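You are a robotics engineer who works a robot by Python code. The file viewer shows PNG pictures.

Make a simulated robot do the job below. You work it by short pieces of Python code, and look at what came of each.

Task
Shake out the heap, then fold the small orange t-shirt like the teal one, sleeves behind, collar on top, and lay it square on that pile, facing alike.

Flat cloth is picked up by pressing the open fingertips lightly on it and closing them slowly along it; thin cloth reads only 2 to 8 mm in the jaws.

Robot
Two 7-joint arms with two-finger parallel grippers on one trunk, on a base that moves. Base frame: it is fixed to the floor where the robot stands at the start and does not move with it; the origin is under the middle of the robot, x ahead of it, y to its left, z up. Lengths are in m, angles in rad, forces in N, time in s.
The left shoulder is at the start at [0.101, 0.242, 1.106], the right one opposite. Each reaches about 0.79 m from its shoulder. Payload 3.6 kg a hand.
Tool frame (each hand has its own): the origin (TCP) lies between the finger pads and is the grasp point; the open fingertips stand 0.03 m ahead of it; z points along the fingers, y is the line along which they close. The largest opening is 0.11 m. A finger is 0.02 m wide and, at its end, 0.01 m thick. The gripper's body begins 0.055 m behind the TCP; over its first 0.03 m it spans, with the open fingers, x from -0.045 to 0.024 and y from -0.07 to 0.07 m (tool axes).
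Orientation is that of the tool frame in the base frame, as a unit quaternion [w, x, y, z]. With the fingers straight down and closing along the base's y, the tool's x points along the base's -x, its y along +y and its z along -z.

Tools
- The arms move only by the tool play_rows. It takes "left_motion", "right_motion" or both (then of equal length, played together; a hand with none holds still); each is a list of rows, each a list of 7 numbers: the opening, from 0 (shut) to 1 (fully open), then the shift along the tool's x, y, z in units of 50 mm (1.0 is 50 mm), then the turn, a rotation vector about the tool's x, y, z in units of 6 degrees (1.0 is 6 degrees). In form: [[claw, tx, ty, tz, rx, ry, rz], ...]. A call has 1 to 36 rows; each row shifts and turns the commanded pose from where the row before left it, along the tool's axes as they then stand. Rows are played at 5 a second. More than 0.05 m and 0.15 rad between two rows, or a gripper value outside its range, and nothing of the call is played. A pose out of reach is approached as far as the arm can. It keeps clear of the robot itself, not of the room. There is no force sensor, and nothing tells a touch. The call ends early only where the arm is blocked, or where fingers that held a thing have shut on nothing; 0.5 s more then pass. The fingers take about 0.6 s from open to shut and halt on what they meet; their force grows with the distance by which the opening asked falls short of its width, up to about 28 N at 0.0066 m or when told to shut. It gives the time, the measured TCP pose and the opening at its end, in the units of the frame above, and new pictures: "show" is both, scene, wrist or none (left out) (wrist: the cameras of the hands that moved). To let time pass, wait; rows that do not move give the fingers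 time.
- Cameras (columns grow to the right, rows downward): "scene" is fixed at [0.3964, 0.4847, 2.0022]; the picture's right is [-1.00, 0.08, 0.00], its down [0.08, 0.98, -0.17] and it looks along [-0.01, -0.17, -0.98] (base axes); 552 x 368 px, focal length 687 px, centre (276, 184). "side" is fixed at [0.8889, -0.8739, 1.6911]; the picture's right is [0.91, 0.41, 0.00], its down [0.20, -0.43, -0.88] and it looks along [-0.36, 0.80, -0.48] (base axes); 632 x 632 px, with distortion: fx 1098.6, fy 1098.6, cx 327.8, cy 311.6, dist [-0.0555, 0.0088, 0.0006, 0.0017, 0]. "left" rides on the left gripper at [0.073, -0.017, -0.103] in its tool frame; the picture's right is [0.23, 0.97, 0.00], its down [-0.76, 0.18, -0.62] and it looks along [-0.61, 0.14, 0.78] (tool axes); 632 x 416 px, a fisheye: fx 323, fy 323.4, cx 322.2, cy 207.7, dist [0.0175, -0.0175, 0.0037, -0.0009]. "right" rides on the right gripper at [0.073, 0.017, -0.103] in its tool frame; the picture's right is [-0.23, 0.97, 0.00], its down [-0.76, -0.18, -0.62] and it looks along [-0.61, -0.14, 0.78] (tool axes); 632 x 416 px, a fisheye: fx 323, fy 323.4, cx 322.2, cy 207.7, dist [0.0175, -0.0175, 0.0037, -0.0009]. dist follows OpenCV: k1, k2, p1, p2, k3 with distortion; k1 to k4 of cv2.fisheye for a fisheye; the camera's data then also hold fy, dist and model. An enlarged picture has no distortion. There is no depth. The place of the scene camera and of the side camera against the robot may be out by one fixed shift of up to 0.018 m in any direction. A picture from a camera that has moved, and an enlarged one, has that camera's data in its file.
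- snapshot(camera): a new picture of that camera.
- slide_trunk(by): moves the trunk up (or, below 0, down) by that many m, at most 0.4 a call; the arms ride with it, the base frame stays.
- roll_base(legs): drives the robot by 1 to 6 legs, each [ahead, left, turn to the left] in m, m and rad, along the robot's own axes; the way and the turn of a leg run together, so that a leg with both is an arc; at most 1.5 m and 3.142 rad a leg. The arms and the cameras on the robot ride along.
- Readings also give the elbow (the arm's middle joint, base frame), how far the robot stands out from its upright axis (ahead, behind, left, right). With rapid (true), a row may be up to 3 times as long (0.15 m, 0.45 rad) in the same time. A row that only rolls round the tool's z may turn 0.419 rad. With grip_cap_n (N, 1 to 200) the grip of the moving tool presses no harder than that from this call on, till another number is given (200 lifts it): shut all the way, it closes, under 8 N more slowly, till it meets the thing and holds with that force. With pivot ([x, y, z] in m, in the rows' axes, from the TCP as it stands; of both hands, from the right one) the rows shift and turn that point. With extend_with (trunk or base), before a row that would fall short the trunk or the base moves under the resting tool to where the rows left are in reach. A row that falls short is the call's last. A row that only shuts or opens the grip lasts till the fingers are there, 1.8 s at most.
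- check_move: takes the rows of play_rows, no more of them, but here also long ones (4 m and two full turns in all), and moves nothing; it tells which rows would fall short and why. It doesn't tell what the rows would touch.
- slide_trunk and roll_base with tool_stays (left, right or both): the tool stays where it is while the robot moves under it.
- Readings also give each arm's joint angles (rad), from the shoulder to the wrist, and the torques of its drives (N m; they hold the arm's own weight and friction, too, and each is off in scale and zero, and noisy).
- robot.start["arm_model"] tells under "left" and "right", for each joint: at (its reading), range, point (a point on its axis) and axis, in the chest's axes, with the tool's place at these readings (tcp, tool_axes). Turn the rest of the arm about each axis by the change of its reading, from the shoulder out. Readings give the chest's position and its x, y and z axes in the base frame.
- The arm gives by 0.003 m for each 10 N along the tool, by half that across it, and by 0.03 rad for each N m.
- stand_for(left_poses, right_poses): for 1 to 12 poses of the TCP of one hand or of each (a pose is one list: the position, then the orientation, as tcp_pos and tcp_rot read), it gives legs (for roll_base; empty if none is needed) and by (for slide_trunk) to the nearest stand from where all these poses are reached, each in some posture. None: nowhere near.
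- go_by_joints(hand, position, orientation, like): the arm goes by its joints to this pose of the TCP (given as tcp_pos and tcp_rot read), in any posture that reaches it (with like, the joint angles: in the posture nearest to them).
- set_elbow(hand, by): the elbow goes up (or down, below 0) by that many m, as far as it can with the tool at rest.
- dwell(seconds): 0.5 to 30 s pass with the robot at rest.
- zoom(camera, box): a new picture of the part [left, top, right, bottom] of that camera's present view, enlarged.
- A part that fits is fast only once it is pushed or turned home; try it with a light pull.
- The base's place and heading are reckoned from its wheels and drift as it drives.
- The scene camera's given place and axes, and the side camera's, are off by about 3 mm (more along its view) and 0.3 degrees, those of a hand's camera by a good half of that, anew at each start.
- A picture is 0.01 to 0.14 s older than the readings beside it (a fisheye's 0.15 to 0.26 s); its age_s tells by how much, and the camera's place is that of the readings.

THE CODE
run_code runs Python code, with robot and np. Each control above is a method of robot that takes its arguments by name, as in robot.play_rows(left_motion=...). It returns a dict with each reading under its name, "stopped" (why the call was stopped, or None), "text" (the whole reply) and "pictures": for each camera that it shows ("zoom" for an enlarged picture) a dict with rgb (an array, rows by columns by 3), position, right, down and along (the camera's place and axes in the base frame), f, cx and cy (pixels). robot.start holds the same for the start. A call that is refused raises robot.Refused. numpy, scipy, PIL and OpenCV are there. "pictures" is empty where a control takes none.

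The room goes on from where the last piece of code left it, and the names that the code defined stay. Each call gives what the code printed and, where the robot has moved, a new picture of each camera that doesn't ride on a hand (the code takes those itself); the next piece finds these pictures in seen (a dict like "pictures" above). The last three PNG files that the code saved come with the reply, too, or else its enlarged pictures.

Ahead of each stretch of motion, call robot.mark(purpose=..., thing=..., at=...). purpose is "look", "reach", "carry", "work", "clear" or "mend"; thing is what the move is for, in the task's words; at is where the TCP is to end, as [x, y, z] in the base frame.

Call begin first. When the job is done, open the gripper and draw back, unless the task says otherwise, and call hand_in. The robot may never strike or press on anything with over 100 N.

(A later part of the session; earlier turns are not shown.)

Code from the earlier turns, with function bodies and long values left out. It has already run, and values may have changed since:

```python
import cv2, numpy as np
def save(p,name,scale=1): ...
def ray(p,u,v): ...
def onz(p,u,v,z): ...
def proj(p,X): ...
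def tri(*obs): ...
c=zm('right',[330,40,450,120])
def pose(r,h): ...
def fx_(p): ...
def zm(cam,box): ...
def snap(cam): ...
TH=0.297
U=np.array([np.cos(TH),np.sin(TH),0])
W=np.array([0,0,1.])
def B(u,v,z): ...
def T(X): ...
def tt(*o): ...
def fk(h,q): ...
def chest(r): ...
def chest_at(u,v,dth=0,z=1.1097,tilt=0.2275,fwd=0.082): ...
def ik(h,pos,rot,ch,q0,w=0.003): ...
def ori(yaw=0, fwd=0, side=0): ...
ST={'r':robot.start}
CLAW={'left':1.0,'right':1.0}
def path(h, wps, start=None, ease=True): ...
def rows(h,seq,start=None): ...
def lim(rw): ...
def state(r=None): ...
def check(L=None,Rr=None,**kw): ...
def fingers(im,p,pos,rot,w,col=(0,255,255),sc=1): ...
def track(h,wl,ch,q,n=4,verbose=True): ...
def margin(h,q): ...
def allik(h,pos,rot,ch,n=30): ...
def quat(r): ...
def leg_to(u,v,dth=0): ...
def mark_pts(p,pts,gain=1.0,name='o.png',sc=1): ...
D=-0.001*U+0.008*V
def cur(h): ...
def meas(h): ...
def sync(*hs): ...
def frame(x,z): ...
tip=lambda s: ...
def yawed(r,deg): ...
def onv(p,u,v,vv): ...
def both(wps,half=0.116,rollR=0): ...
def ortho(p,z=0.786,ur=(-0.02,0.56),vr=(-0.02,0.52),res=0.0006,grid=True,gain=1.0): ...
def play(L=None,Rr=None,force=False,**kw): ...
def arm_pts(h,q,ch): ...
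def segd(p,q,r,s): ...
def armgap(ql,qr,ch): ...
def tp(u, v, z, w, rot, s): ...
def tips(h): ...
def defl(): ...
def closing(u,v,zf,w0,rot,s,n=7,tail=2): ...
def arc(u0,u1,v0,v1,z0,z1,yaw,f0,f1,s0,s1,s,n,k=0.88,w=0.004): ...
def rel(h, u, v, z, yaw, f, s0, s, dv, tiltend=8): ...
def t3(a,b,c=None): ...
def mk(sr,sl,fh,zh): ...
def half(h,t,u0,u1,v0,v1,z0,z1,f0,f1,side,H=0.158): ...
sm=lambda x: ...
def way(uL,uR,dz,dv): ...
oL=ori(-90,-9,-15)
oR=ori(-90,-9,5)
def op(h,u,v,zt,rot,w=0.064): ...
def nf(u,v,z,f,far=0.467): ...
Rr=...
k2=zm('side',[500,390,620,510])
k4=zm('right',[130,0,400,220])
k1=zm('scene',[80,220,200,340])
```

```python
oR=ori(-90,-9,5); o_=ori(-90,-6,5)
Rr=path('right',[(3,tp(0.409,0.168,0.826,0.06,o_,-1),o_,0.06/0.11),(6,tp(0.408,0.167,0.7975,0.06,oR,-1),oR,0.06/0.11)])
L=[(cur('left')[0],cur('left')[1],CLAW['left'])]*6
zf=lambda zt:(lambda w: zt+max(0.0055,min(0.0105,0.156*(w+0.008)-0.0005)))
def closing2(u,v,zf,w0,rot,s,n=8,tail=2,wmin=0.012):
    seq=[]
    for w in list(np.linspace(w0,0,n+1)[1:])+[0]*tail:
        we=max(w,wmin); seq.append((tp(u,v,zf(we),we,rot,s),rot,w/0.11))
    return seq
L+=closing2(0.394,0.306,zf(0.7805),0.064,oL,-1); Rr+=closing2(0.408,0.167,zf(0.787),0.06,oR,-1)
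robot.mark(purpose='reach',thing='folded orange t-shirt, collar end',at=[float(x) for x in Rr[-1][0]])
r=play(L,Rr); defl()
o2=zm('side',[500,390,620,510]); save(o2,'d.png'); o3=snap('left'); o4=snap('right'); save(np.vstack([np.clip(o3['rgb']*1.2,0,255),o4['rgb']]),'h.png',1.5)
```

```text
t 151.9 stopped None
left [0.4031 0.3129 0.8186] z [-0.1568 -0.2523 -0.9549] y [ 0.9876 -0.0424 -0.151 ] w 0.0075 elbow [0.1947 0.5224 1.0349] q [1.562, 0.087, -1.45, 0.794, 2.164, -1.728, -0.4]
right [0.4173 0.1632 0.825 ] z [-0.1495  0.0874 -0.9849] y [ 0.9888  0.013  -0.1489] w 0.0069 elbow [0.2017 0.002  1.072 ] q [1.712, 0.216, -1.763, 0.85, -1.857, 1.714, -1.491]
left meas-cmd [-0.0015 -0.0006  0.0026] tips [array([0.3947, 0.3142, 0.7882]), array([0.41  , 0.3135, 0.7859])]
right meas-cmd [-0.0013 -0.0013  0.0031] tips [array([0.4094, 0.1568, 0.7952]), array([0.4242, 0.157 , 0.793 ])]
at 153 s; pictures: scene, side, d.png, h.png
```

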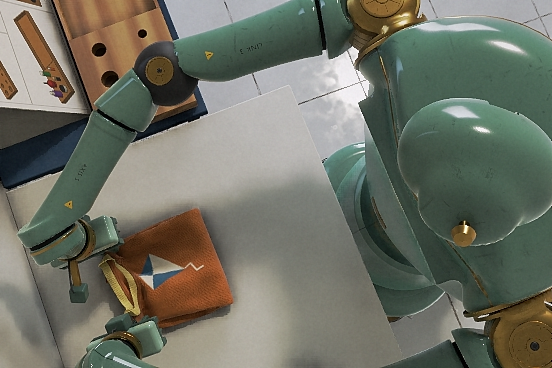

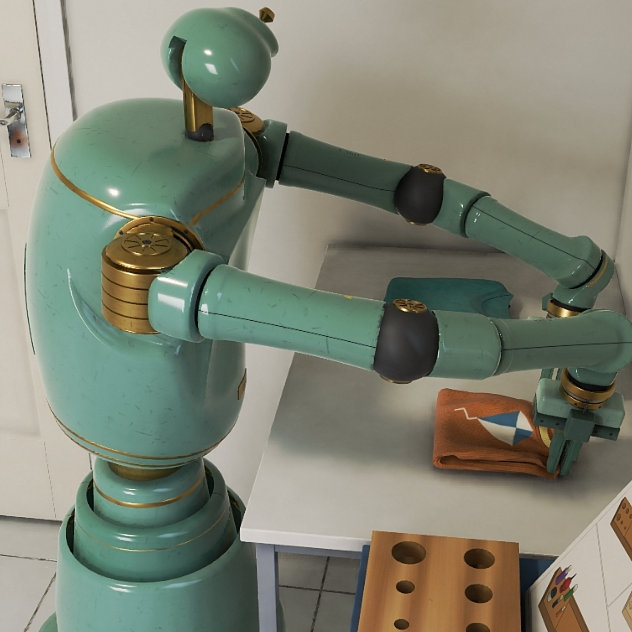

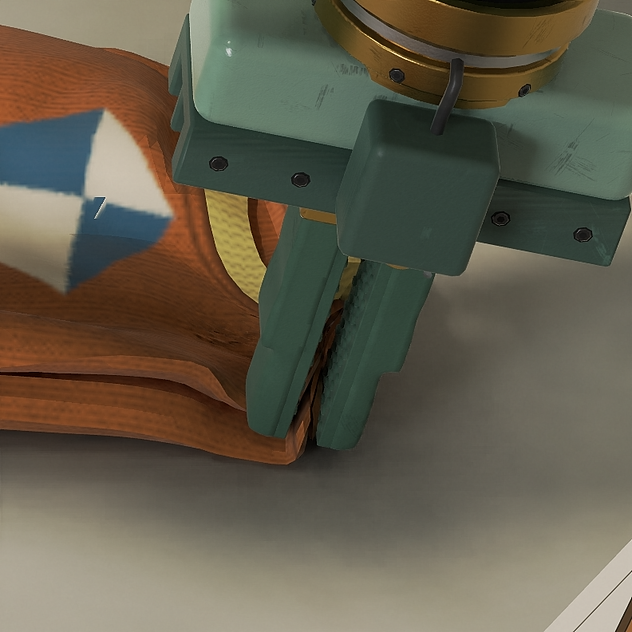

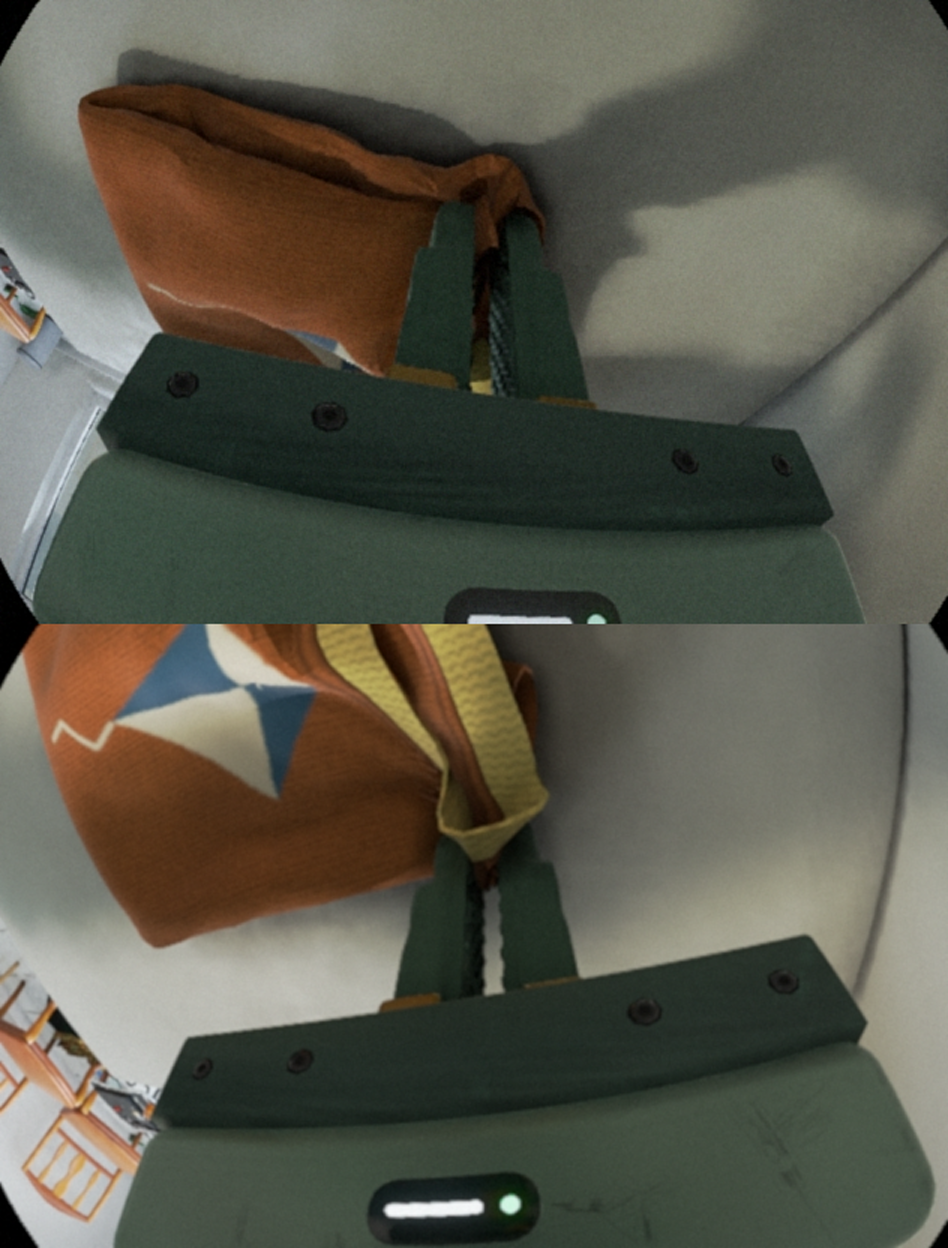

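```python
save(np.clip(zm('left',[260,70,400,210])['rgb']*1.5,0,255),'z.png')
pl0,_=cur('left'); pr0,_=cur('right')
L=path('left',[(6,pl0-U*0.035+W*0.07,ori(-90,-6,-15),0)]); Rr=path('right',[(6,pr0-U*0.035+W*0.07,ori(-90,-6,5),0)])
robot.mark(purpose='carry',thing='folded orange t-shirt',at=[float(x) for x in B(0.30,0.512,0.86)])
r=play(L,Rr)
o2=zm('side',[420,330,620,510]); save(o2,'d.png',1.3); o3=snap('left'); o4=snap('right'); save(np.vstack([np.clip(o3['rgb']*1.3,0,255),o4['rgb']]),'h.png',1.5)
```

```text
t 155.1 stopped None
left [0.3682 0.3122 0.8877] z [-0.1024 -0.2562 -0.9612] y [ 0.9947 -0.0261 -0.099 ] w 0.0073 elbow [0.1966 0.5795 1.0739] q [1.695, 0.269, -1.506, 1.232, 2.222, -1.707, -0.129]
right [0.3827 0.1639 0.8926] z [-0.1009  0.0891 -0.9909] y [ 0.9949  0.0077 -0.1006] w 0.0068 elbow [ 0.1927 -0.0509  1.1142] q [1.848, 0.389, -1.731, 1.255, -1.883, 1.742, -1.267]
at 155 s; pictures: scene, side, z.png, d.png, h.png
```

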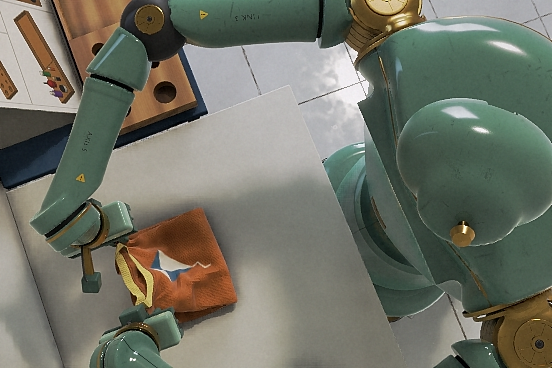

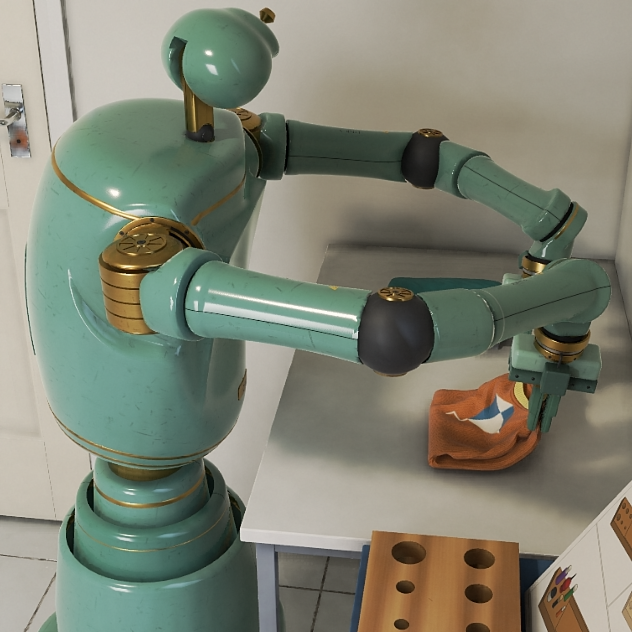

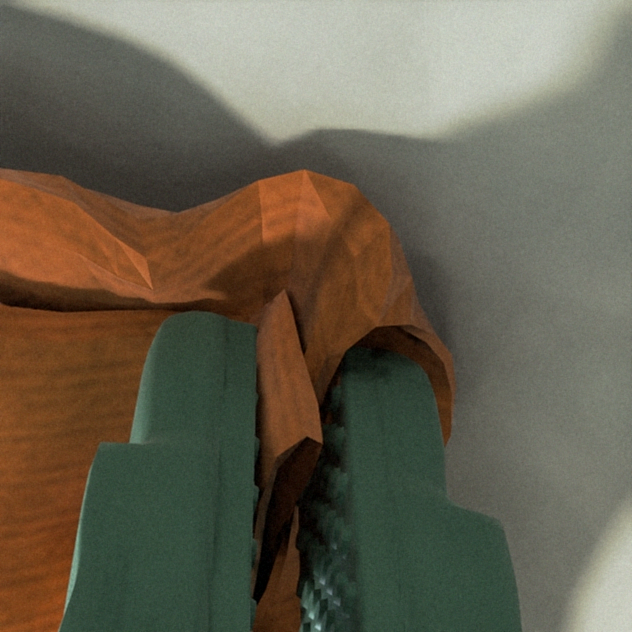

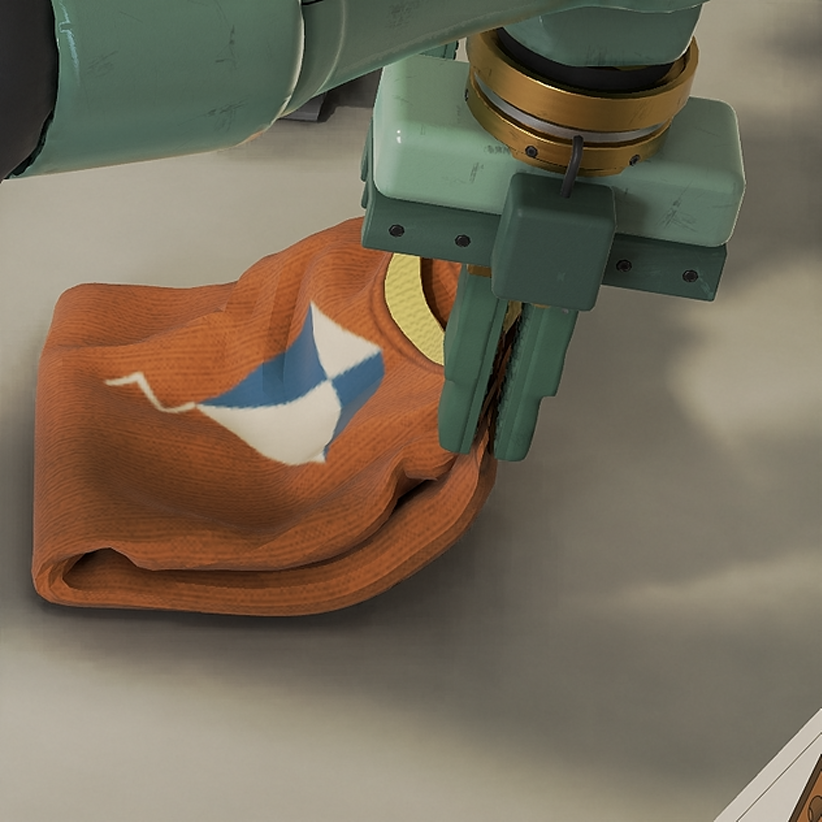

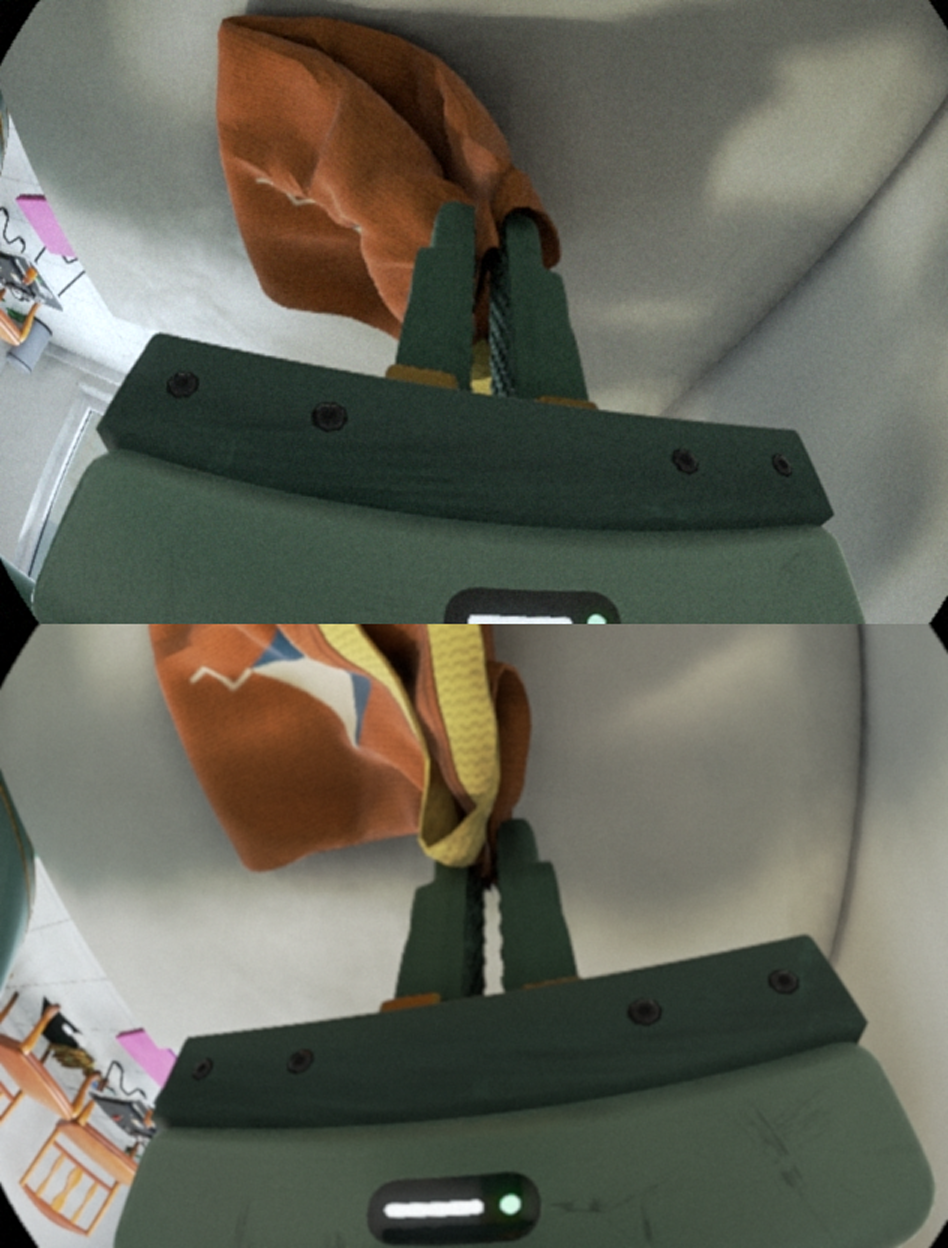

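```python
def PP(uL,vmid,zt,f,sl,sr,yaw=0,du=0.014,dz=0.0065):
    a_=ori(-90+yaw,f,sl); b_=ori(-90+yaw,f,sr); t=np.radians(yaw)
    return (tp(uL-0.0695*np.sin(t),vmid+0.0695,zt,0.008,a_,-1),a_),(tp(uL+du+0.0695*np.sin(t),vmid-0.0695,zt+dz,0.008,b_,-1),b_)
ql=np.array(ST['r']['left_joint angles']); qr=np.array(ST['r']['right_joint angles'])
for (bu,bv,bt,sl,sr) in [(-0.215,0.282,12,-5,20),(-0.225,0.31,14,-5,18),(-0.23,0.33,15,-8,12),(-0.24,0.33,20,-8,12),(-0.225,0.36,10,-8,12)]:
    ch=chest_at(bu,bv,np.radians(bt))
    pts=[PP(0.2,0.50,1.02,0,sl,sr),PP(0.15,0.578,0.99,0,sl,sr),PP(0.22,0.58,0.92,-5,sl,sr),PP(0.31,0.582,0.83,-10,sl,sr),PP(0.34,0.582,0.84,-4,sl,sr)]
    print((bu,bv,bt,sl,sr))
    a_=ql.copy(); b_=qr.copy()
    for pl_,pr_ in pts:
        a_,e1,e2,el=ik('left',*pl_,ch,a_); b_,e3,e4,er=ik('right',*pr_,ch,b_)
        print('  ',np.round(a_,2),round(e1+.2*e2,3),np.round(el,2),'|',np.round(b_,2),round(e3+.2*e4,3))
```

```text
(-0.215, 0.282, 12, -5, 20)
   [ 2.14  0.83 -1.56  1.9   2.62 -2.05  0.02] 0.0 [0.   0.79 1.18] | [ 1.98  0.27 -1.35  1.77 -1.94  1.74 -0.36] 0.0
   [ 2.09  1.13 -1.56  2.06  2.59 -2.09 -0.11] 0.0 [-0.07  0.83  1.15] | [ 1.94  0.01 -1.39  1.67 -2.03  1.68 -0.19] 0.0
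   [ 1.88  0.93 -1.58  1.75  2.42 -2.01 -0.29] 0.0 [-0.01  0.81  1.12] | [ 1.79  0.04 -1.46  1.43 -1.99  1.58 -0.46] 0.0
   [ 1.69  0.58 -1.57  1.13  2.3  -1.97 -0.59] 0.0 [0.07 0.74 1.08] | [ 1.64 -0.11 -1.49  0.82 -1.9   1.55 -0.97] 0.0
   [ 1.69  0.55 -1.54  1.09  2.21 -1.88 -0.65] 0.0 [0.08 0.73 1.08] | [ 1.67 -0.12 -1.49  0.78 -1.94  1.51 -0.96] 0.0
(-0.225, 0.31, 14, -5, 18)
   [ 2.13  0.69 -1.56  1.83  2.6  -2.01  0.03] 0.0 [0.01 0.8  1.19] | [ 2.    0.39 -1.37  1.84 -1.92  1.77 -0.39] 0.0
   [ 2.08  0.99 -1.56  2.02  2.56 -2.04 -0.08] 0.0 [-0.06  0.85  1.16] | [ 1.95  0.13 -1.4   1.76 -2.01  1.71 -0.19] 0.0
   [ 1.88  0.79 -1.58  1.69  2.41 -1.99 -0.25] 0.0 [-0.    0.82  1.13] | [ 1.8   0.16 -1.47  1.53 -1.98  1.61 -0.46] 0.0
   [ 1.69  0.44 -1.58  1.04  2.3  -1.97 -0.58] 0.0 [0.07 0.74 1.07] | [ 1.65  0.04 -1.51  0.96 -1.89  1.57 -0.93] 0.0
   [ 1.7   0.41 -1.54  0.99  2.21 -1.88 -0.65] 0.0 [0.08 0.74 1.08] | [ 1.68  0.03 -1.52  0.93 -1.94  1.53 -0.92] 0.0
(-0.23, 0.33, 15, -8, 12)
   [ 2.1   0.63 -1.53  1.79  2.59 -1.97  0.01] 0.0 [0.01 0.81 1.19] | [ 2.06  0.41 -1.43  1.83 -1.89  1.86 -0.45] 0.0
   [ 2.04  0.93 -1.52  2.    2.55 -1.99 -0.08] 0.0 [-0.06  0.87  1.16] | [ 2.    0.15 -1.44  1.75 -1.97  1.8  -0.25] 0.0
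   [ 1.86  0.73 -1.55  1.66  2.43 -1.96 -0.26] 0.0 [-0.    0.83  1.12] | [ 1.85  0.18 -1.53  1.52 -1.95  1.7  -0.5 ] 0.0
   [ 1.68  0.37 -1.55  0.97  2.32 -1.97 -0.6 ] 0.0 [0.07 0.75 1.07] | [ 1.69  0.06 -1.58  0.96 -1.9   1.65 -0.95] 0.0
   [ 1.69  0.34 -1.52  0.92  2.23 -1.88 -0.67] 0.0 [0.08 0.74 1.07] | [ 1.73  0.05 -1.59  0.93 -1.94  1.61 -0.94] 0.0
(-0.24, 0.33, 20, -8, 12)
   [ 2.07  0.47 -1.52  1.64  2.58 -1.99 -0.05] 0.0 [-0.    0.79  1.19] | [ 2.06  0.54 -1.44  1.89 -1.9   1.87 -0.43] 0.0
   [ 2.01  0.76 -1.51  1.86  2.54 -1.99 -0.13] 0.0 [-0.07  0.86  1.16] | [ 2.    0.28 -1.44  1.83 -1.97  1.81 -0.22] 0.0
   [ 1.84  0.55 -1.53  1.49  2.43 -1.99 -0.31] 0.0 [-0.01  0.82  1.12] | [ 1.85  0.32 -1.52  1.6  -1.96  1.7  -0.46] 0.0
   [ 1.68  0.1  -1.54  0.61  2.32 -2.01 -0.75] 0.0 [0.06 0.7  1.07] | [ 1.69  0.21 -1.57  1.09 -1.9   1.64 -0.89] 0.0
   [ 1.71  0.04 -1.53  0.5   2.25 -1.9  -0.86] 0.0 [0.07 0.68 1.08] | [ 1.72  0.21 -1.59  1.05 -1.95  1.6  -0.88] 0.0
(-0.225, 0.36, 10, -8, 12)
   [ 2.13  0.7  -1.54  1.91  2.59 -1.94  0.12] 0.0 [0.04 0.83 1.19] | [ 2.06  0.38 -1.43  1.83 -1.88  1.85 -0.5 ] 0.0
   [ 2.08  1.02 -1.54  2.13  2.56 -1.96  0.03] 0.0 [-0.03  0.89  1.16] | [ 2.01  0.13 -1.43  1.78 -1.95  1.79 -0.28] 0.0
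   [ 1.88  0.84 -1.57  1.81  2.41 -1.92 -0.16] 0.0 [0.02 0.86 1.12] | [ 1.86  0.14 -1.53  1.53 -1.94  1.7  -0.53] 0.0
   [ 1.68  0.53 -1.57  1.21  2.32 -1.91 -0.47] 0.0 [0.09 0.79 1.07] | [ 1.7   0.01 -1.6   0.96 -1.89  1.66 -0.99] 0.0
   [ 1.69  0.51 -1.53  1.17  2.23 -1.84 -0.52] 0.0 [0.09 0.79 1.08] | [ 1.73 -0.01 -1.6   0.92 -1.93  1.61 -0.98] 0.0
at 155 s; pictures: none, as the robot has not moved
```

```python
print('leg foot',[np.round(T(onz(c,u,v,0.0)+D),3) for u,v in[(76,28),(106,11)]])
print('wall',[np.round(T(onz(fx_(seen['side']),u,v,0.781)),3) for u,v in[(328,244),(450,250),(614,260)]])
for (bu,bv,bt,sl,sr) in [(-0.23,0.25,15,-3,20),(-0.235,0.25,18,-3,20),(-0.235,0.235,18,0,24),(-0.235,0.26,22,-3,20)]:
    ch=chest_at(bu,bv,np.radians(bt))
    pts=[PP(0.2,0.50,1.02,0,sl,sr),PP(0.15,0.578,0.99,-6,sl,sr),PP(0.22,0.58,0.92,-8,sl,sr),PP(0.31,0.582,0.83,-10,sl,sr),PP(0.345,0.582,0.84,-2,sl,sr)]
    t=np.radians(bt); Rz=np.array([[np.cos(t),-np.sin(t)],[np.sin(t),np.cos(t)]])
    print((bu,bv,bt,sl,sr),'wheel',np.round(Rz@[0.154,-0.253]+[bu,bv],3))
    a_=ql.copy(); b_=qr.copy()
    for pl_,pr_ in pts:
        a_,e1,e2,el=ik('left',*pl_,ch,a_); b_,e3,e4,er=ik('right',*pr_,ch,b_)
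        print('  ',np.round(a_,2),round(e1+.2*e2,3),np.round(el,2),'|',np.round(b_,2),round(e3+.2*e4,3))
```

```text
leg foot [array([0.022, 0.016, 0.   ]), array([0.023, 0.038, 0.   ])]
wall [array([0.   , 0.869, 0.781]), array([0.239, 0.872, 0.781]), array([0.552, 0.867, 0.781])]
(-0.23, 0.25, 15, -3, 20) wheel [-0.016  0.045]
   [ 2.13  0.76 -1.58  1.76  2.6  -2.1  -0.08] 0.0 [-0.02  0.76  1.18] | [ 1.98  0.25 -1.38  1.68 -1.95  1.73 -0.37] 0.0
   [ 2.1   0.98 -1.63  1.82  2.67 -2.21 -0.18] 0.0 [-0.08  0.79  1.16] | [ 1.91 -0.01 -1.38  1.49 -1.95  1.68 -0.32] 0.0
   [ 1.89  0.79 -1.6   1.52  2.46 -2.11 -0.37] 0.0 [-0.02  0.77  1.13] | [ 1.78 -0.   -1.45  1.26 -1.93  1.6  -0.56] 0.0
   [ 1.7   0.42 -1.59  0.85  2.28 -2.   -0.75] 0.0 [0.06 0.68 1.08] | [ 1.65 -0.2  -1.48  0.57 -1.88  1.57 -1.09] 0.0
   [ 1.71  0.4  -1.55  0.81  2.17 -1.86 -0.83] 0.0 [0.07 0.68 1.08] | [ 1.68 -0.21 -1.49  0.54 -1.93  1.49 -1.04] 0.0
(-0.235, 0.25, 18, -3, 20) wheel [-0.01   0.057]
   [ 2.11  0.66 -1.57  1.68  2.59 -2.1  -0.12] 0.0 [-0.03  0.75  1.19] | [ 1.98  0.32 -1.37  1.72 -1.95  1.74 -0.35] 0.0
   [ 2.08  0.88 -1.62  1.75  2.65 -2.19 -0.22] 0.0 [-0.08  0.79  1.17] | [ 1.91  0.07 -1.38  1.55 -1.95  1.68 -0.29] 0.0
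   [ 1.88  0.68 -1.6   1.42  2.46 -2.12 -0.4 ] 0.0 [-0.02  0.76  1.13] | [ 1.78  0.08 -1.45  1.32 -1.94  1.6  -0.53] 0.0
   [ 1.7   0.25 -1.6   0.63  2.29 -2.01 -0.84] 0.0 [0.06 0.65 1.08] | [ 1.64 -0.07 -1.48  0.72 -1.88  1.55 -1.01] 0.0
   [ 1.72  0.22 -1.58  0.57  2.19 -1.85 -0.95] 0.0 [0.07 0.64 1.08] | [ 1.68 -0.08 -1.49  0.7  -1.94  1.48 -0.95] 0.0
(-0.235, 0.235, 18, 0, 24) wheel [-0.01   0.042]
   [ 2.13  0.66 -1.6   1.68  2.58 -2.12 -0.13] 0.0 [-0.03  0.73  1.19] | [ 1.94  0.32 -1.34  1.73 -1.98  1.69 -0.32] 0.0
   [ 2.1   0.88 -1.65  1.74  2.63 -2.22 -0.22] 0.0 [-0.08  0.77  1.17] | [ 1.87  0.06 -1.36  1.55 -1.98  1.63 -0.27] 0.0
   [ 1.89  0.68 -1.62  1.42  2.44 -2.13 -0.41] 0.0 [-0.02  0.74  1.13] | [ 1.74  0.08 -1.41  1.32 -1.96  1.54 -0.52] 0.0
   [ 1.71  0.25 -1.62  0.62  2.25 -2.   -0.85] 0.0 [0.06 0.64 1.08] | [ 1.62 -0.08 -1.42  0.7  -1.88  1.5  -1.02] 0.0
   [ 1.73  0.22 -1.61  0.56  2.16 -1.84 -0.96] 0.0 [0.07 0.63 1.08] | [ 1.65 -0.09 -1.44  0.69 -1.94  1.42 -0.96] 0.0
(-0.235, 0.26, 22, -3, 20) wheel [0.003 0.083]
   [ 2.09  0.53 -1.56  1.6   2.58 -2.08 -0.14] 0.0 [-0.03  0.75  1.19] | [ 1.98  0.45 -1.36  1.84 -1.96  1.76 -0.31] 0.0
   [ 2.06  0.74 -1.61  1.68  2.64 -2.17 -0.23] 0.0 [-0.08  0.79  1.17] | [ 1.9   0.2  -1.37  1.68 -1.97  1.69 -0.22] 0.0
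   [ 1.87  0.53 -1.59  1.34  2.46 -2.12 -0.42] 0.0 [-0.02  0.75  1.13] | [ 1.77  0.23 -1.44  1.47 -1.96  1.6  -0.46] 0.0
   [ 1.71 -0.   -1.64  0.3   2.31 -2.01 -0.99] 0.002 [0.07 0.61 1.08] | [ 1.63  0.13 -1.47  0.97 -1.9   1.52 -0.87] 0.0
   [ 1.73 -0.05 -1.65  0.2   2.26 -1.84 -1.12] 0.004 [0.07 0.6  1.08] | [ 1.67  0.13 -1.49  0.96 -1.97  1.47 -0.82] 0.0
at 155 s; pictures: none, as the robot has not moved
```

```python
for (bu,bv,bt,sl,sr) in [(-0.24,0.245,17,-10,12),(-0.24,0.245,19,-9,11),(-0.238,0.24,18,-12,9)]:
    ch=chest_at(bu,bv,np.radians(bt))
    pts=[PP(0.2,0.50,1.02,-6,sl,sr),PP(0.16,0.578,0.99,-8,sl,sr),PP(0.22,0.58,0.92,-8,sl,sr),PP(0.31,0.582,0.83,-8,sl,sr),PP(0.345,0.582,0.84,2,sl,sr)]
    t=np.radians(bt); Rz=np.array([[np.cos(t),-np.sin(t)],[np.sin(t),np.cos(t)]])
    print((bu,bv,bt,sl,sr),'wheel',np.round(Rz@[0.154,-0.253]+[bu,bv],3))
    a_=ql.copy(); b_=qr.copy()
    for pl_,pr_ in pts:
        a_,e1,e2,el=ik('left',*pl_,ch,a_); b_,e3,e4,er=ik('right',*pr_,ch,b_)
        print('  ',np.round(a_,2),round(e1+.2*e2,3),np.round(el,2),'|',np.round(b_,2),round(e3+.2*e4,3))
```

```text
(-0.24, 0.245, 17, -10, 12) wheel [-0.019  0.048]
   [ 2.08  0.67 -1.57  1.54  2.75 -2.16 -0.19] 0.0 [-0.02  0.74  1.18] | [ 2.05  0.19 -1.47  1.47 -1.83  1.85 -0.55] 0.0
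   [ 2.03  0.88 -1.58  1.61  2.74 -2.23 -0.3 ] 0.0 [-0.07  0.78  1.16] | [ 1.99 -0.06 -1.48  1.28 -1.85  1.79 -0.49] 0.0
   [ 1.84  0.72 -1.54  1.36  2.52 -2.11 -0.5 ] 0.0 [-0.03  0.76  1.12] | [ 1.87 -0.07 -1.55  1.09 -1.87  1.71 -0.66] 0.0
   [ 1.69  0.31 -1.54  0.59  2.34 -1.99 -0.94] 0.0 [0.06 0.66 1.07] | [ 1.7  -0.37 -1.59  0.23 -1.87  1.68 -1.23] 0.005
   [ 1.7   0.34 -1.51  0.65  2.22 -1.78 -1.01] 0.0 [0.05 0.67 1.08] | [ 1.72 -0.38 -1.62  0.21 -1.92  1.57 -1.16] 0.001
(-0.24, 0.245, 19, -9, 11) wheel [-0.012  0.056]
   [ 2.08  0.6  -1.57  1.5   2.74 -2.17 -0.2 ] 0.0 [-0.02  0.74  1.18] | [ 2.06  0.23 -1.47  1.51 -1.83  1.87 -0.53] 0.0
   [ 2.02  0.82 -1.58  1.58  2.73 -2.23 -0.31] 0.0 [-0.07  0.78  1.16] | [ 1.99 -0.02 -1.48  1.31 -1.85  1.81 -0.47] 0.0
   [ 1.84  0.65 -1.54  1.32  2.51 -2.12 -0.5 ] 0.0 [-0.03  0.75  1.12] | [ 1.87 -0.02 -1.56  1.13 -1.88  1.72 -0.63] 0.0
   [ 1.7   0.19 -1.56  0.45  2.34 -1.99 -1.  ] 0.001 [0.06 0.64 1.07] | [ 1.71 -0.27 -1.61  0.38 -1.87  1.68 -1.14] 0.001
   [ 1.71  0.23 -1.55  0.53  2.24 -1.77 -1.06] 0.0 [0.06 0.65 1.08] | [ 1.74 -0.23 -1.63  0.47 -1.94  1.56 -1.01] 0.0
(-0.238, 0.24, 18, -12, 9) wheel [-0.013  0.047]
   [ 2.06  0.66 -1.54  1.52  2.76 -2.16 -0.22] 0.0 [-0.03  0.74  1.17] | [ 2.07  0.17 -1.5   1.44 -1.83  1.9  -0.57] 0.0
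   [ 2.    0.87 -1.56  1.58  2.76 -2.23 -0.34] 0.0 [-0.08  0.78  1.15] | [ 2.01 -0.09 -1.5   1.22 -1.84  1.84 -0.51] 0.0
   [ 1.82  0.71 -1.52  1.32  2.54 -2.12 -0.53] 0.0 [-0.03  0.75  1.11] | [ 1.89 -0.1  -1.58  1.03 -1.87  1.76 -0.68] 0.0
   [ 1.69  0.25 -1.53  0.47  2.37 -2.01 -1.01] 0.001 [0.06 0.64 1.07] | [ 1.71 -0.38 -1.63  0.21 -1.88  1.71 -1.22] 0.01
   [ 1.7   0.29 -1.52  0.55  2.27 -1.79 -1.08] 0.0 [0.06 0.65 1.08] | [ 1.73 -0.38 -1.64  0.22 -1.94  1.6  -1.14] 0.007
at 155 s; pictures: none, as the robot has not moved
```

```python
w=[(5,PP(0.295,0.2365,0.925,-6,-14,7)),(9,PP(0.255,0.24,0.975,-6,-12,10)),(14,PP(0.245,0.31,1.02,-6,-10,13))]
L=path('left',[(n,p[0][0],p[0][1],0) for n,p in w]); Rr=path('right',[(n,p[1][0],p[1][1],0) for n,p in w])
r=play(L,Rr)
o2=zm('side',[380,250,580,470]); save(o2,'d.png',1.3); o3=snap('left'); o4=snap('right'); save(np.vstack([np.clip(o3['rgb']*1.3,0,255),o4['rgb']]),'h.png',1.5)
print(r['stands out'])
```

```text
t 158.4 stopped None
left [0.2505 0.3843 1.0511] z [-0.1033 -0.179  -0.9784] y [ 0.9946 -0.0208 -0.1012] w 0.0074 elbow [0.1498 0.6763 1.1871] q [2.101, 0.6, -1.525, 1.813, 2.646, -1.925, 0.286]
right [0.2645 0.2329 1.0576] z [-0.1018  0.2261 -0.9688] y [ 0.9948  0.0192 -0.1   ] w 0.0068 elbow [ 0.1751 -0.0717  1.182 ] q [2.056, 0.459, -1.464, 1.696, -1.761, 1.902, -0.897]
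[0.55, 0.32, 0.46, 0.42]
at 159 s; pictures: scene, side, d.png, h.png
```

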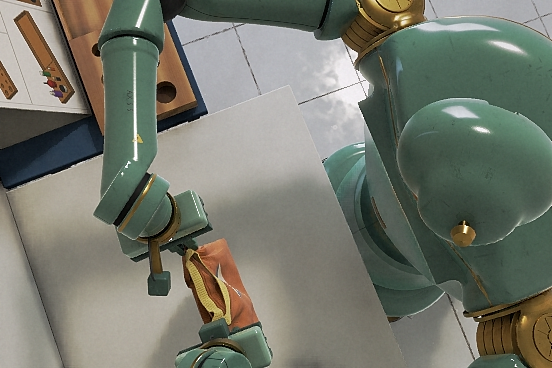

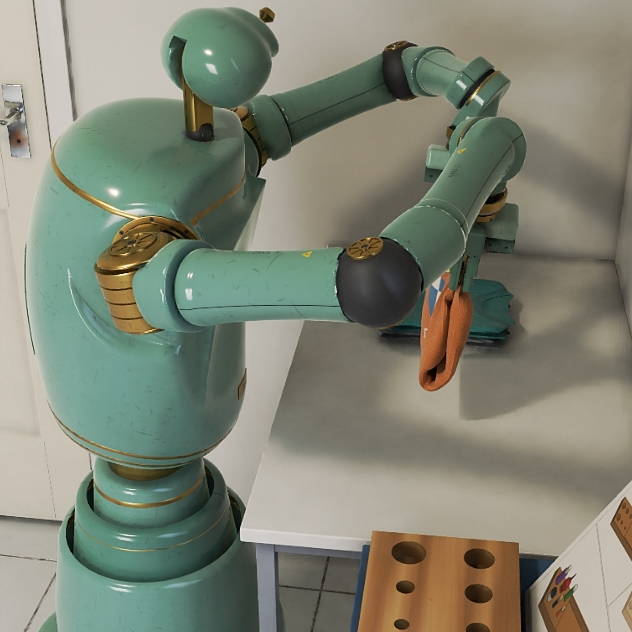

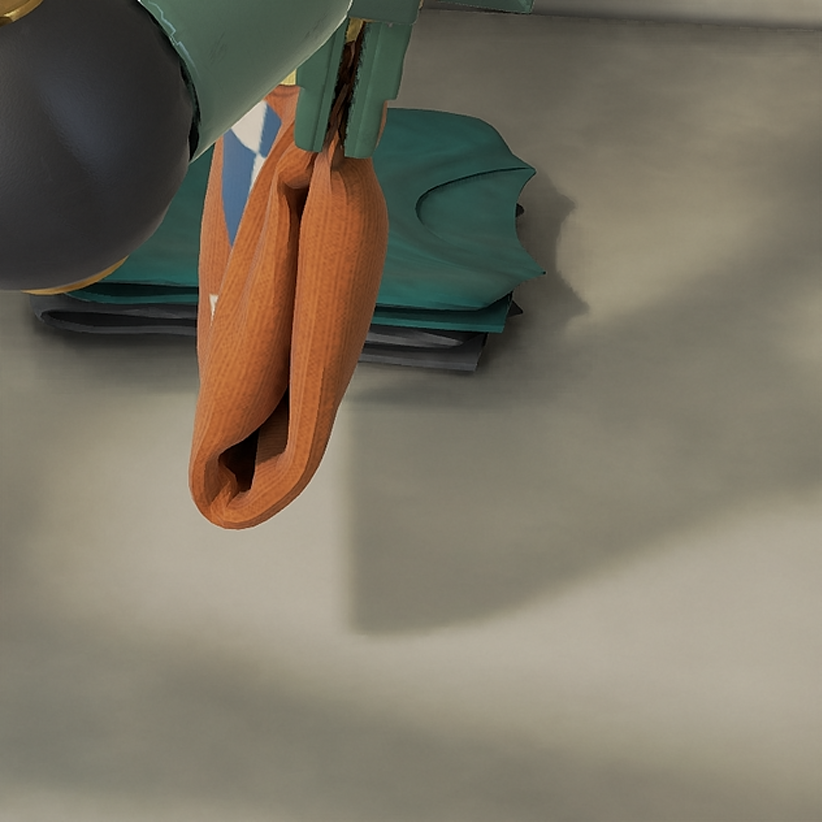

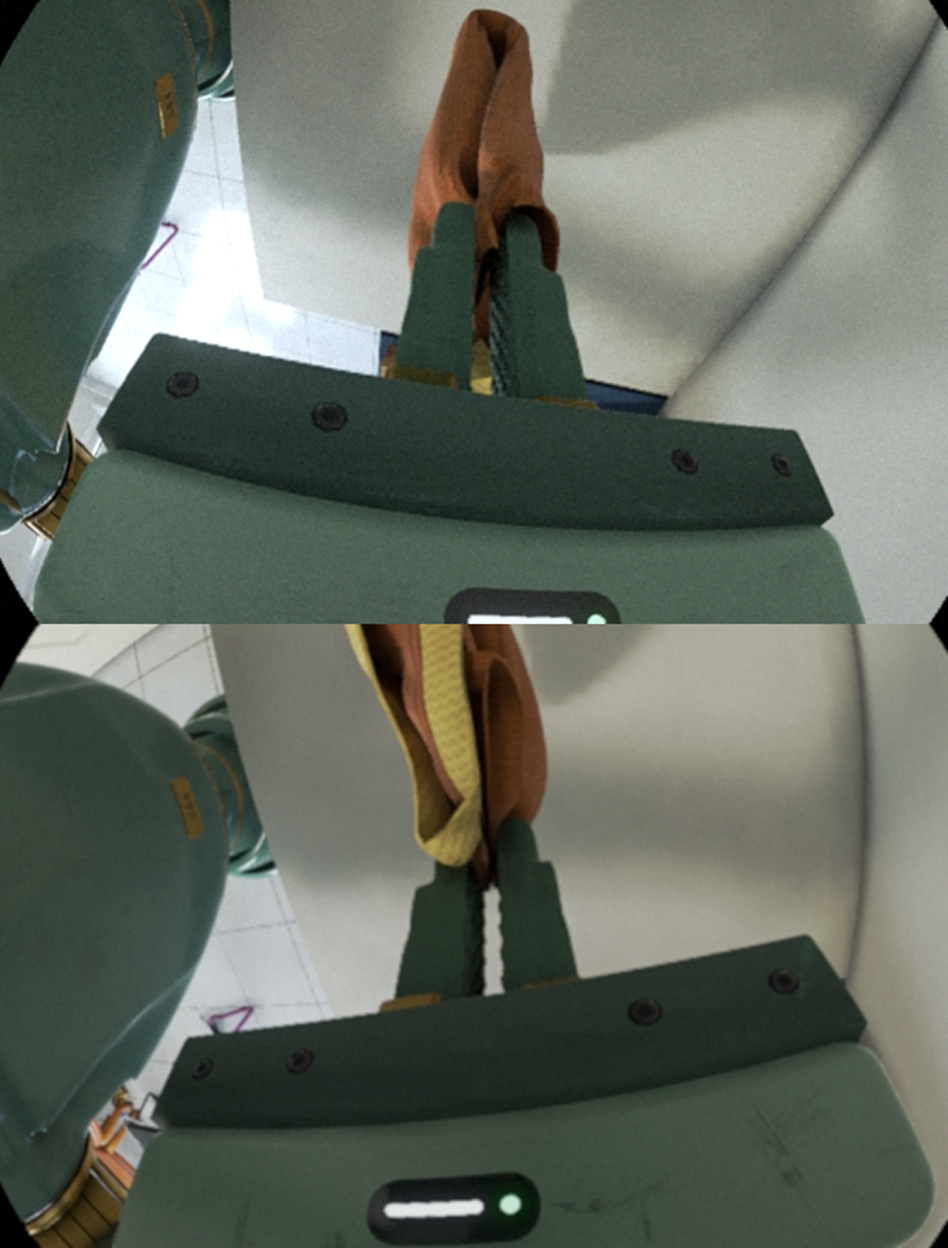

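```python
lg=leg_to(-0.232,0.258,np.radians(17)); print(lg)
r=robot.roll_base(legs=[lg]); ST['r']=r; sync(); state()
x,y,th=r['robot x, y, heading']; print(T([x,y,0]),np.degrees(th-TH),r['stands out'])
o2=zm('side',[340,200,560,420]); save(o2,'d.png',1.3); o3=snap('left'); o4=snap('right'); save(np.vstack([np.clip(o3['rgb']*1.3,0,255),o4['rgb']]),'h.png',1.5)
```

```text
[-0.023050146396758456, -0.02089573273603646, 0.28870597283903604]
t 160.9 stopped None
left [0.1813 0.4897 1.0517] z [-0.0479 -0.2008 -0.9785] y [ 0.9579  0.2685 -0.102 ] w 0.0074 elbow [-0.0014  0.7394  1.188 ] q [2.103, 0.6, -1.525, 1.813, 2.649, -1.929, 0.284]
right [0.2383 0.3494 1.0574] z [-0.1653  0.1856 -0.9686] y [ 0.944   0.3141 -0.1009] w 0.0065 elbow [0.2422 0.0323 1.1819] q [2.054, 0.459, -1.464, 1.696, -1.759, 1.902, -0.902]
[-0.2301  0.2566  0.    ] 17.303325412950862 [0.55, 0.33, 0.46, 0.42]
at 161 s; pictures: scene, side, d.png, h.png
```

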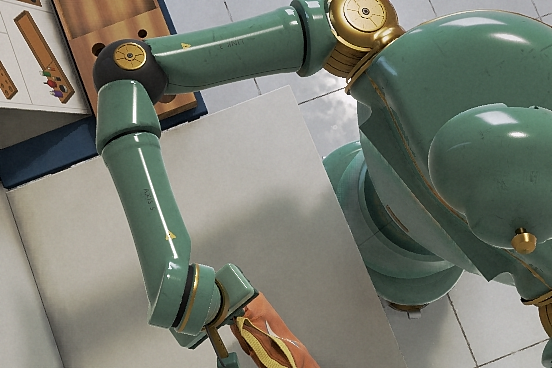

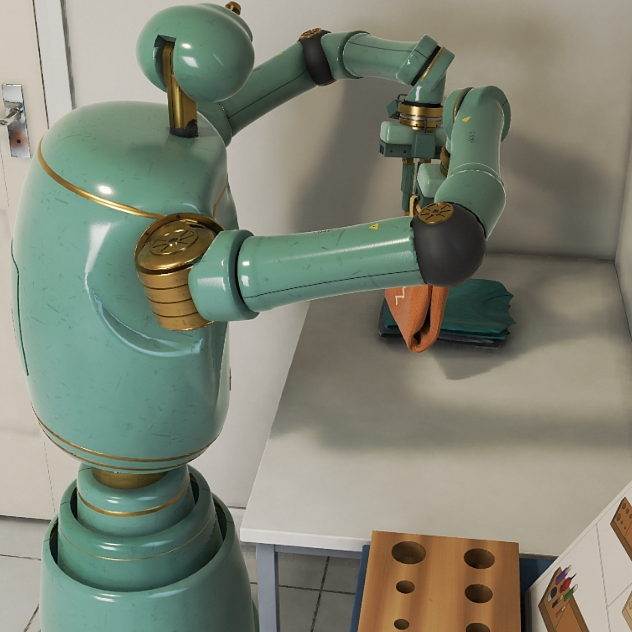

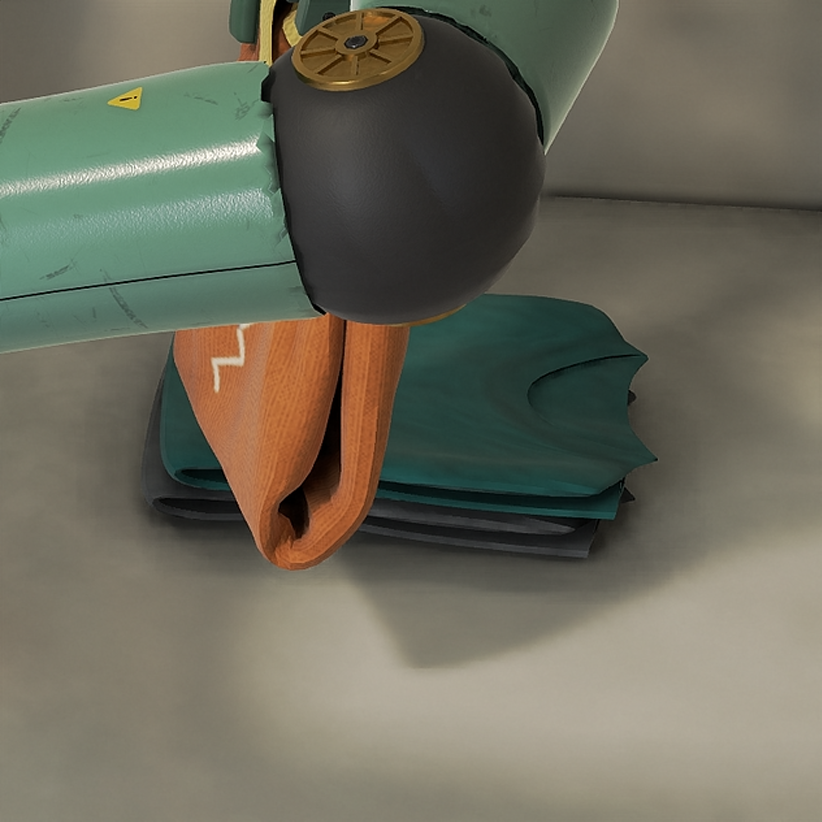

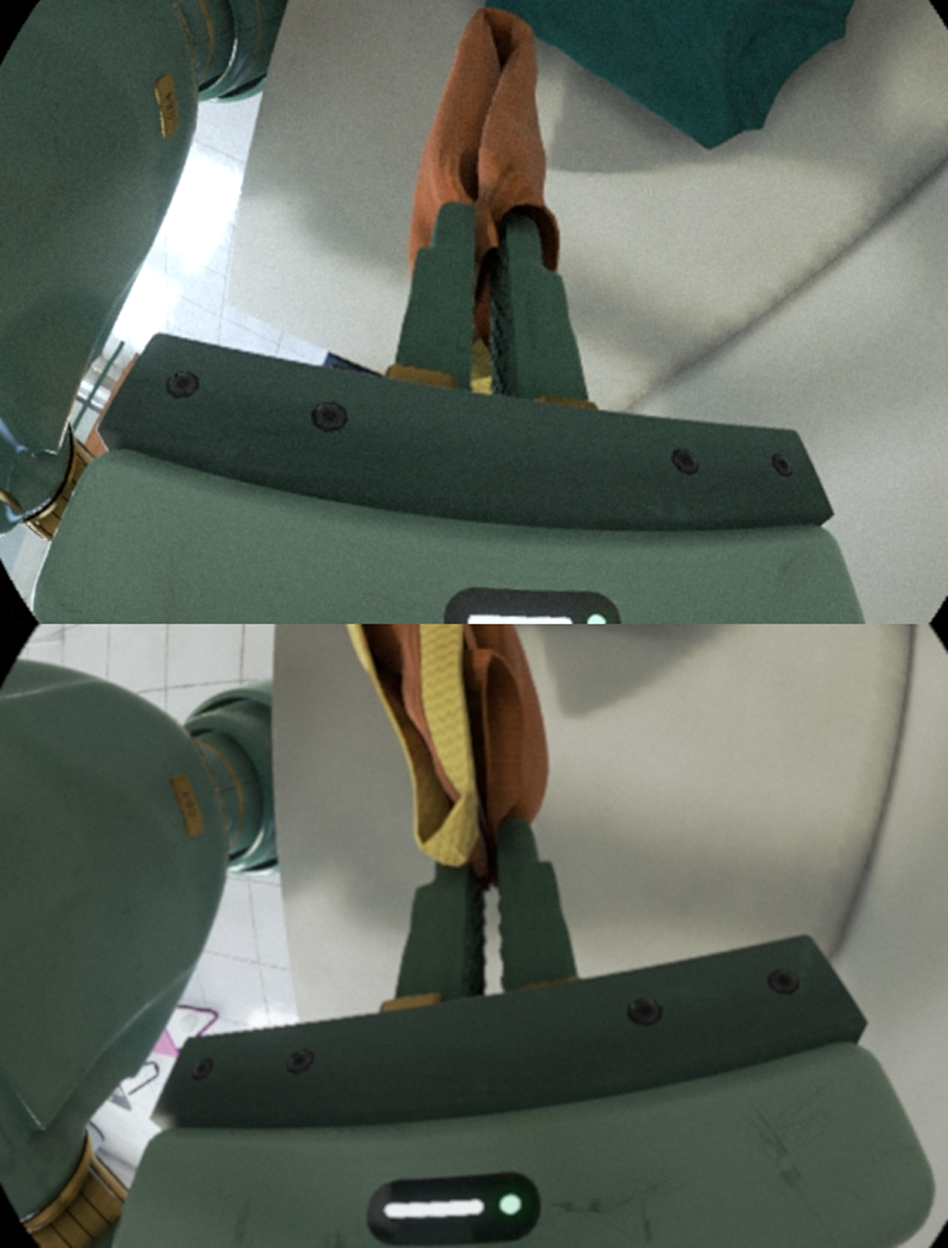

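```python
print('cr',T(onz(o3,763/1.5,128/1.5,0.812)),'cl',T(onz(o3,845/1.5,36/1.5,0.812)),'hem_r',T(onz(o3,708/1.5,149/1.5,0.80)))
print('side cr',T(onz(o2,657/1.3,459/1.3,0.812)),'cl',T(onz(o2,647/1.3,357/1.3,0.812)))
print('table edge L',[T(onz(o3,u/1.5,v/1.5,0.781))[:2] for u,v in[(283,10),(245,170),(228,298)]],'R',[T(onz(o4,u/1.5,(v-624)/1.5,0.785))[:2] for u,v in[(274,640),(280,830),(297,1005)]])
for vv in (0.325,0.335,0.345): print('bottom right',onv(o2,297/1.3,570/1.3,vv))
for z in (0.86,0.87): print('bottom left',T(onz(o3,490/1.5,12/1.5,z)))
ch=chest(ST['r']); ql=np.array(ST['r']['left_joint angles']); qr=np.array(ST['r']['right_joint angles'])
pts=[PP(0.17,0.50,1.02,-7,-9,14),PP(0.165,0.578,0.99,-8,-9,14),PP(0.22,0.58,0.92,-8,-9,14),PP(0.31,0.582,0.83,-8,-9,14),PP(0.345,0.582,0.84,2,-9,14)]
for q0 in (ql,ql+[0.35,0,-0.4,0,0,0,0]):
    track('left',[cur('left')]+[p[0] for p in pts],ch,q0.copy())
track('right',[cur('right')]+[p[1] for p in pts],ch,qr.copy())
```

```text
cr [0.3541 0.5386 0.812 ] cl [0.3509 0.6371 0.812 ] hem_r [0.3392 0.4942 0.8   ]
side cr [0.3568 0.536  0.812 ] cl [0.3543 0.634  0.812 ]
table edge L [array([-0.0044,  0.4146]), array([-0.0015,  0.2391]), array([0.0021, 0.015 ])] R [array([0.0036, 0.4521]), array([0.0103, 0.2756]), array([0.0103, 0.0745])]
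bottom right [0.2064 0.325  0.8675]
bottom right [0.2061 0.335  0.8616]
bottom right [0.2058 0.345  0.8557]
bottom left [0.1467 0.5044 0.86  ]
bottom left [0.1468 0.5069 0.87  ]
[0.1813 0.4897 1.0517] [ 2.1   0.6  -1.53  1.81  2.65 -1.93  0.28] 0.0 0.0 [-0.    0.74  1.19]
[0.1776 0.5741 1.0503] [ 2.07  0.73 -1.52  1.73  2.78 -2.19 -0.05] 0.0 0.0 [-0.03  0.77  1.17]
[0.1731 0.6521 1.0202] [ 1.99  0.87 -1.51  1.66  2.74 -2.26 -0.22] 0.0 0.0 [-0.06  0.79  1.15]
[0.2281 0.6541 0.9502] [ 1.79  0.73 -1.46  1.44  2.51 -2.16 -0.39] 0.0 0.0 [-0.02  0.77  1.11]
[0.3181 0.6561 0.8602] [ 1.64  0.36 -1.4   0.78  2.24 -2.04 -0.79] 0.0 0.0 [0.06 0.69 1.06]
[0.348  0.6562 0.8712] [ 1.64  0.38 -1.36  0.82  2.1  -1.85 -0.87] 0.0 0.0 [0.05 0.69 1.06]
[0.1813 0.4897 1.0517] [ 2.28  0.59 -1.76  1.81  2.68 -1.73  0.11] 0.0 0.0 [-0.01  0.73  1.23]
[0.1776 0.5741 1.0503] [ 2.24  0.72 -1.76  1.73  2.77 -2.   -0.23] 0.0 0.0 [-0.04  0.76  1.21]
[0.1731 0.6521 1.0202] [ 2.17  0.86 -1.78  1.66  2.72 -2.07 -0.38] 0.0 0.0 [-0.07  0.79  1.18]
[0.2281 0.6541 0.9502] [ 1.97  0.73 -1.74  1.44  2.54 -1.95 -0.55] 0.0 0.0 [-0.02  0.77  1.14]
[0.3181 0.6561 0.8602] [ 1.74  0.37 -1.7   0.78  2.42 -1.89 -0.88] 0.0 0.0 [0.06 0.69 1.08]
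[0.348  0.6562 0.8712] [ 1.75  0.39 -1.66  0.82  2.28 -1.69 -0.95] 0.0 0.0 [0.05 0.69 1.09]
[0.2383 0.3494 1.0574] [ 2.05  0.46 -1.47  1.69 -1.76  1.9  -0.9 ] 0.0 0.0 [0.24 0.03 1.18]
[0.1916 0.4234 1.0571] [ 2.02  0.25 -1.4   1.67 -1.83  1.82 -0.39] 0.0 0.0 [0.24 0.1  1.18]
[0.1871 0.5014 1.027 ] [ 1.97  0.01 -1.45  1.4  -1.86  1.76 -0.42] 0.0 0.0 [0.23 0.17 1.16]
[0.2421 0.5034 0.957 ] [ 1.85  0.01 -1.53  1.25 -1.89  1.67 -0.56] 0.0 0.0 [0.23 0.17 1.12]
[0.3321 0.5054 0.867 ] [ 1.7  -0.14 -1.59  0.68 -1.87  1.6  -0.98] 0.0 0.0 [0.21 0.21 1.07]
[0.362  0.5052 0.8779] [ 1.73 -0.12 -1.62  0.73 -1.95  1.5  -0.86] 0.0 0.0 [0.21 0.21 1.08]
at 161 s; pictures: none, as the robot has not moved
```

```python
robot.mark(purpose='carry',thing='folded orange t-shirt',at=[float(x) for x in B(0.30,0.652,0.86)])
r=robot.set_elbow(hand='left',by=0.09); ST['r']=r; state(); print(r['text'][-300:])
ch=chest(ST['r']); ql=np.array(ST['r']['left_joint angles'])
def P2(u,v,z,f,sl=-8,sr=14): return PP(u,v,z,f,sl,sr,yaw=0,du=0.020)
pts=[P2(0.165,0.52,1.015,-7),P2(0.157,0.578,0.99,-8),P2(0.21,0.58,0.93,-8),P2(0.295,0.583,0.835,-10),P2(0.33,0.583,0.84,0)]
track('left',[cur('left')]+[p[0] for p in pts],ch,ql.copy())
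```

```text
t 162.6 stopped None
left [0.1817 0.4897 1.0514] z [-0.0493 -0.1994 -0.9787] y [ 0.9578  0.2685 -0.1029] w 0.0073 elbow [-0.031   0.7109  1.278 ] q [2.508, 0.524, -2.047, 1.812, 2.772, -1.515, -0.112]
right [0.2386 0.3496 1.0572] z [-0.1653  0.1856 -0.9686] y [ 0.944   0.3141 -0.1009] w 0.0065 elbow [0.2423 0.032  1.1811] q [2.056, 0.459, -1.463, 1.696, -1.759, 1.906, -0.902]
3]
right_elbow: [0.55, 0.2079, 1.1811]
trunk travel left (down, up): [-0.222, 0.541]
robot x, y, heading: [0.0326, 0.2844, 0.599]
stands out: [0.55, 0.33, 0.45, 0.42]
chest position: [0.1019, 0.3311, 1.1083]
chest axes: [[0.8041, 0.5492, -0.2276], [-0.564, 0.8258, -0.0002], [0.1878, 0.1285, 0.9738]]
[0.1813 0.4897 1.0517] [ 2.51  0.52 -2.05  1.81  2.77 -1.51 -0.11] 0.0 0.0 [-0.03  0.71  1.28]
[0.1726 0.5936 1.0453] [ 2.46  0.71 -2.07  1.74  2.8  -1.8  -0.46] 0.0 0.0 [-0.06  0.75  1.25]
[0.1651 0.6516 1.0201] [ 2.42  0.82 -2.11  1.71  2.74 -1.86 -0.56] 0.0 0.0 [-0.08  0.78  1.23]
[0.2181 0.6536 0.9601] [ 2.22  0.7  -2.08  1.5   2.63 -1.75 -0.69] 0.0 0.0 [-0.03  0.76  1.19]
[0.3041 0.6565 0.8648] [ 1.89  0.37 -2.04  0.87  2.62 -1.75 -0.94] 0.0 0.0 [0.06 0.69 1.12]
[0.334  0.6567 0.871 ] [ 1.9   0.4  -2.    0.91  2.49 -1.55 -1.  ] 0.0 0.0 [0.05 0.7  1.12]
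at 163 s; pictures: scene, side
```

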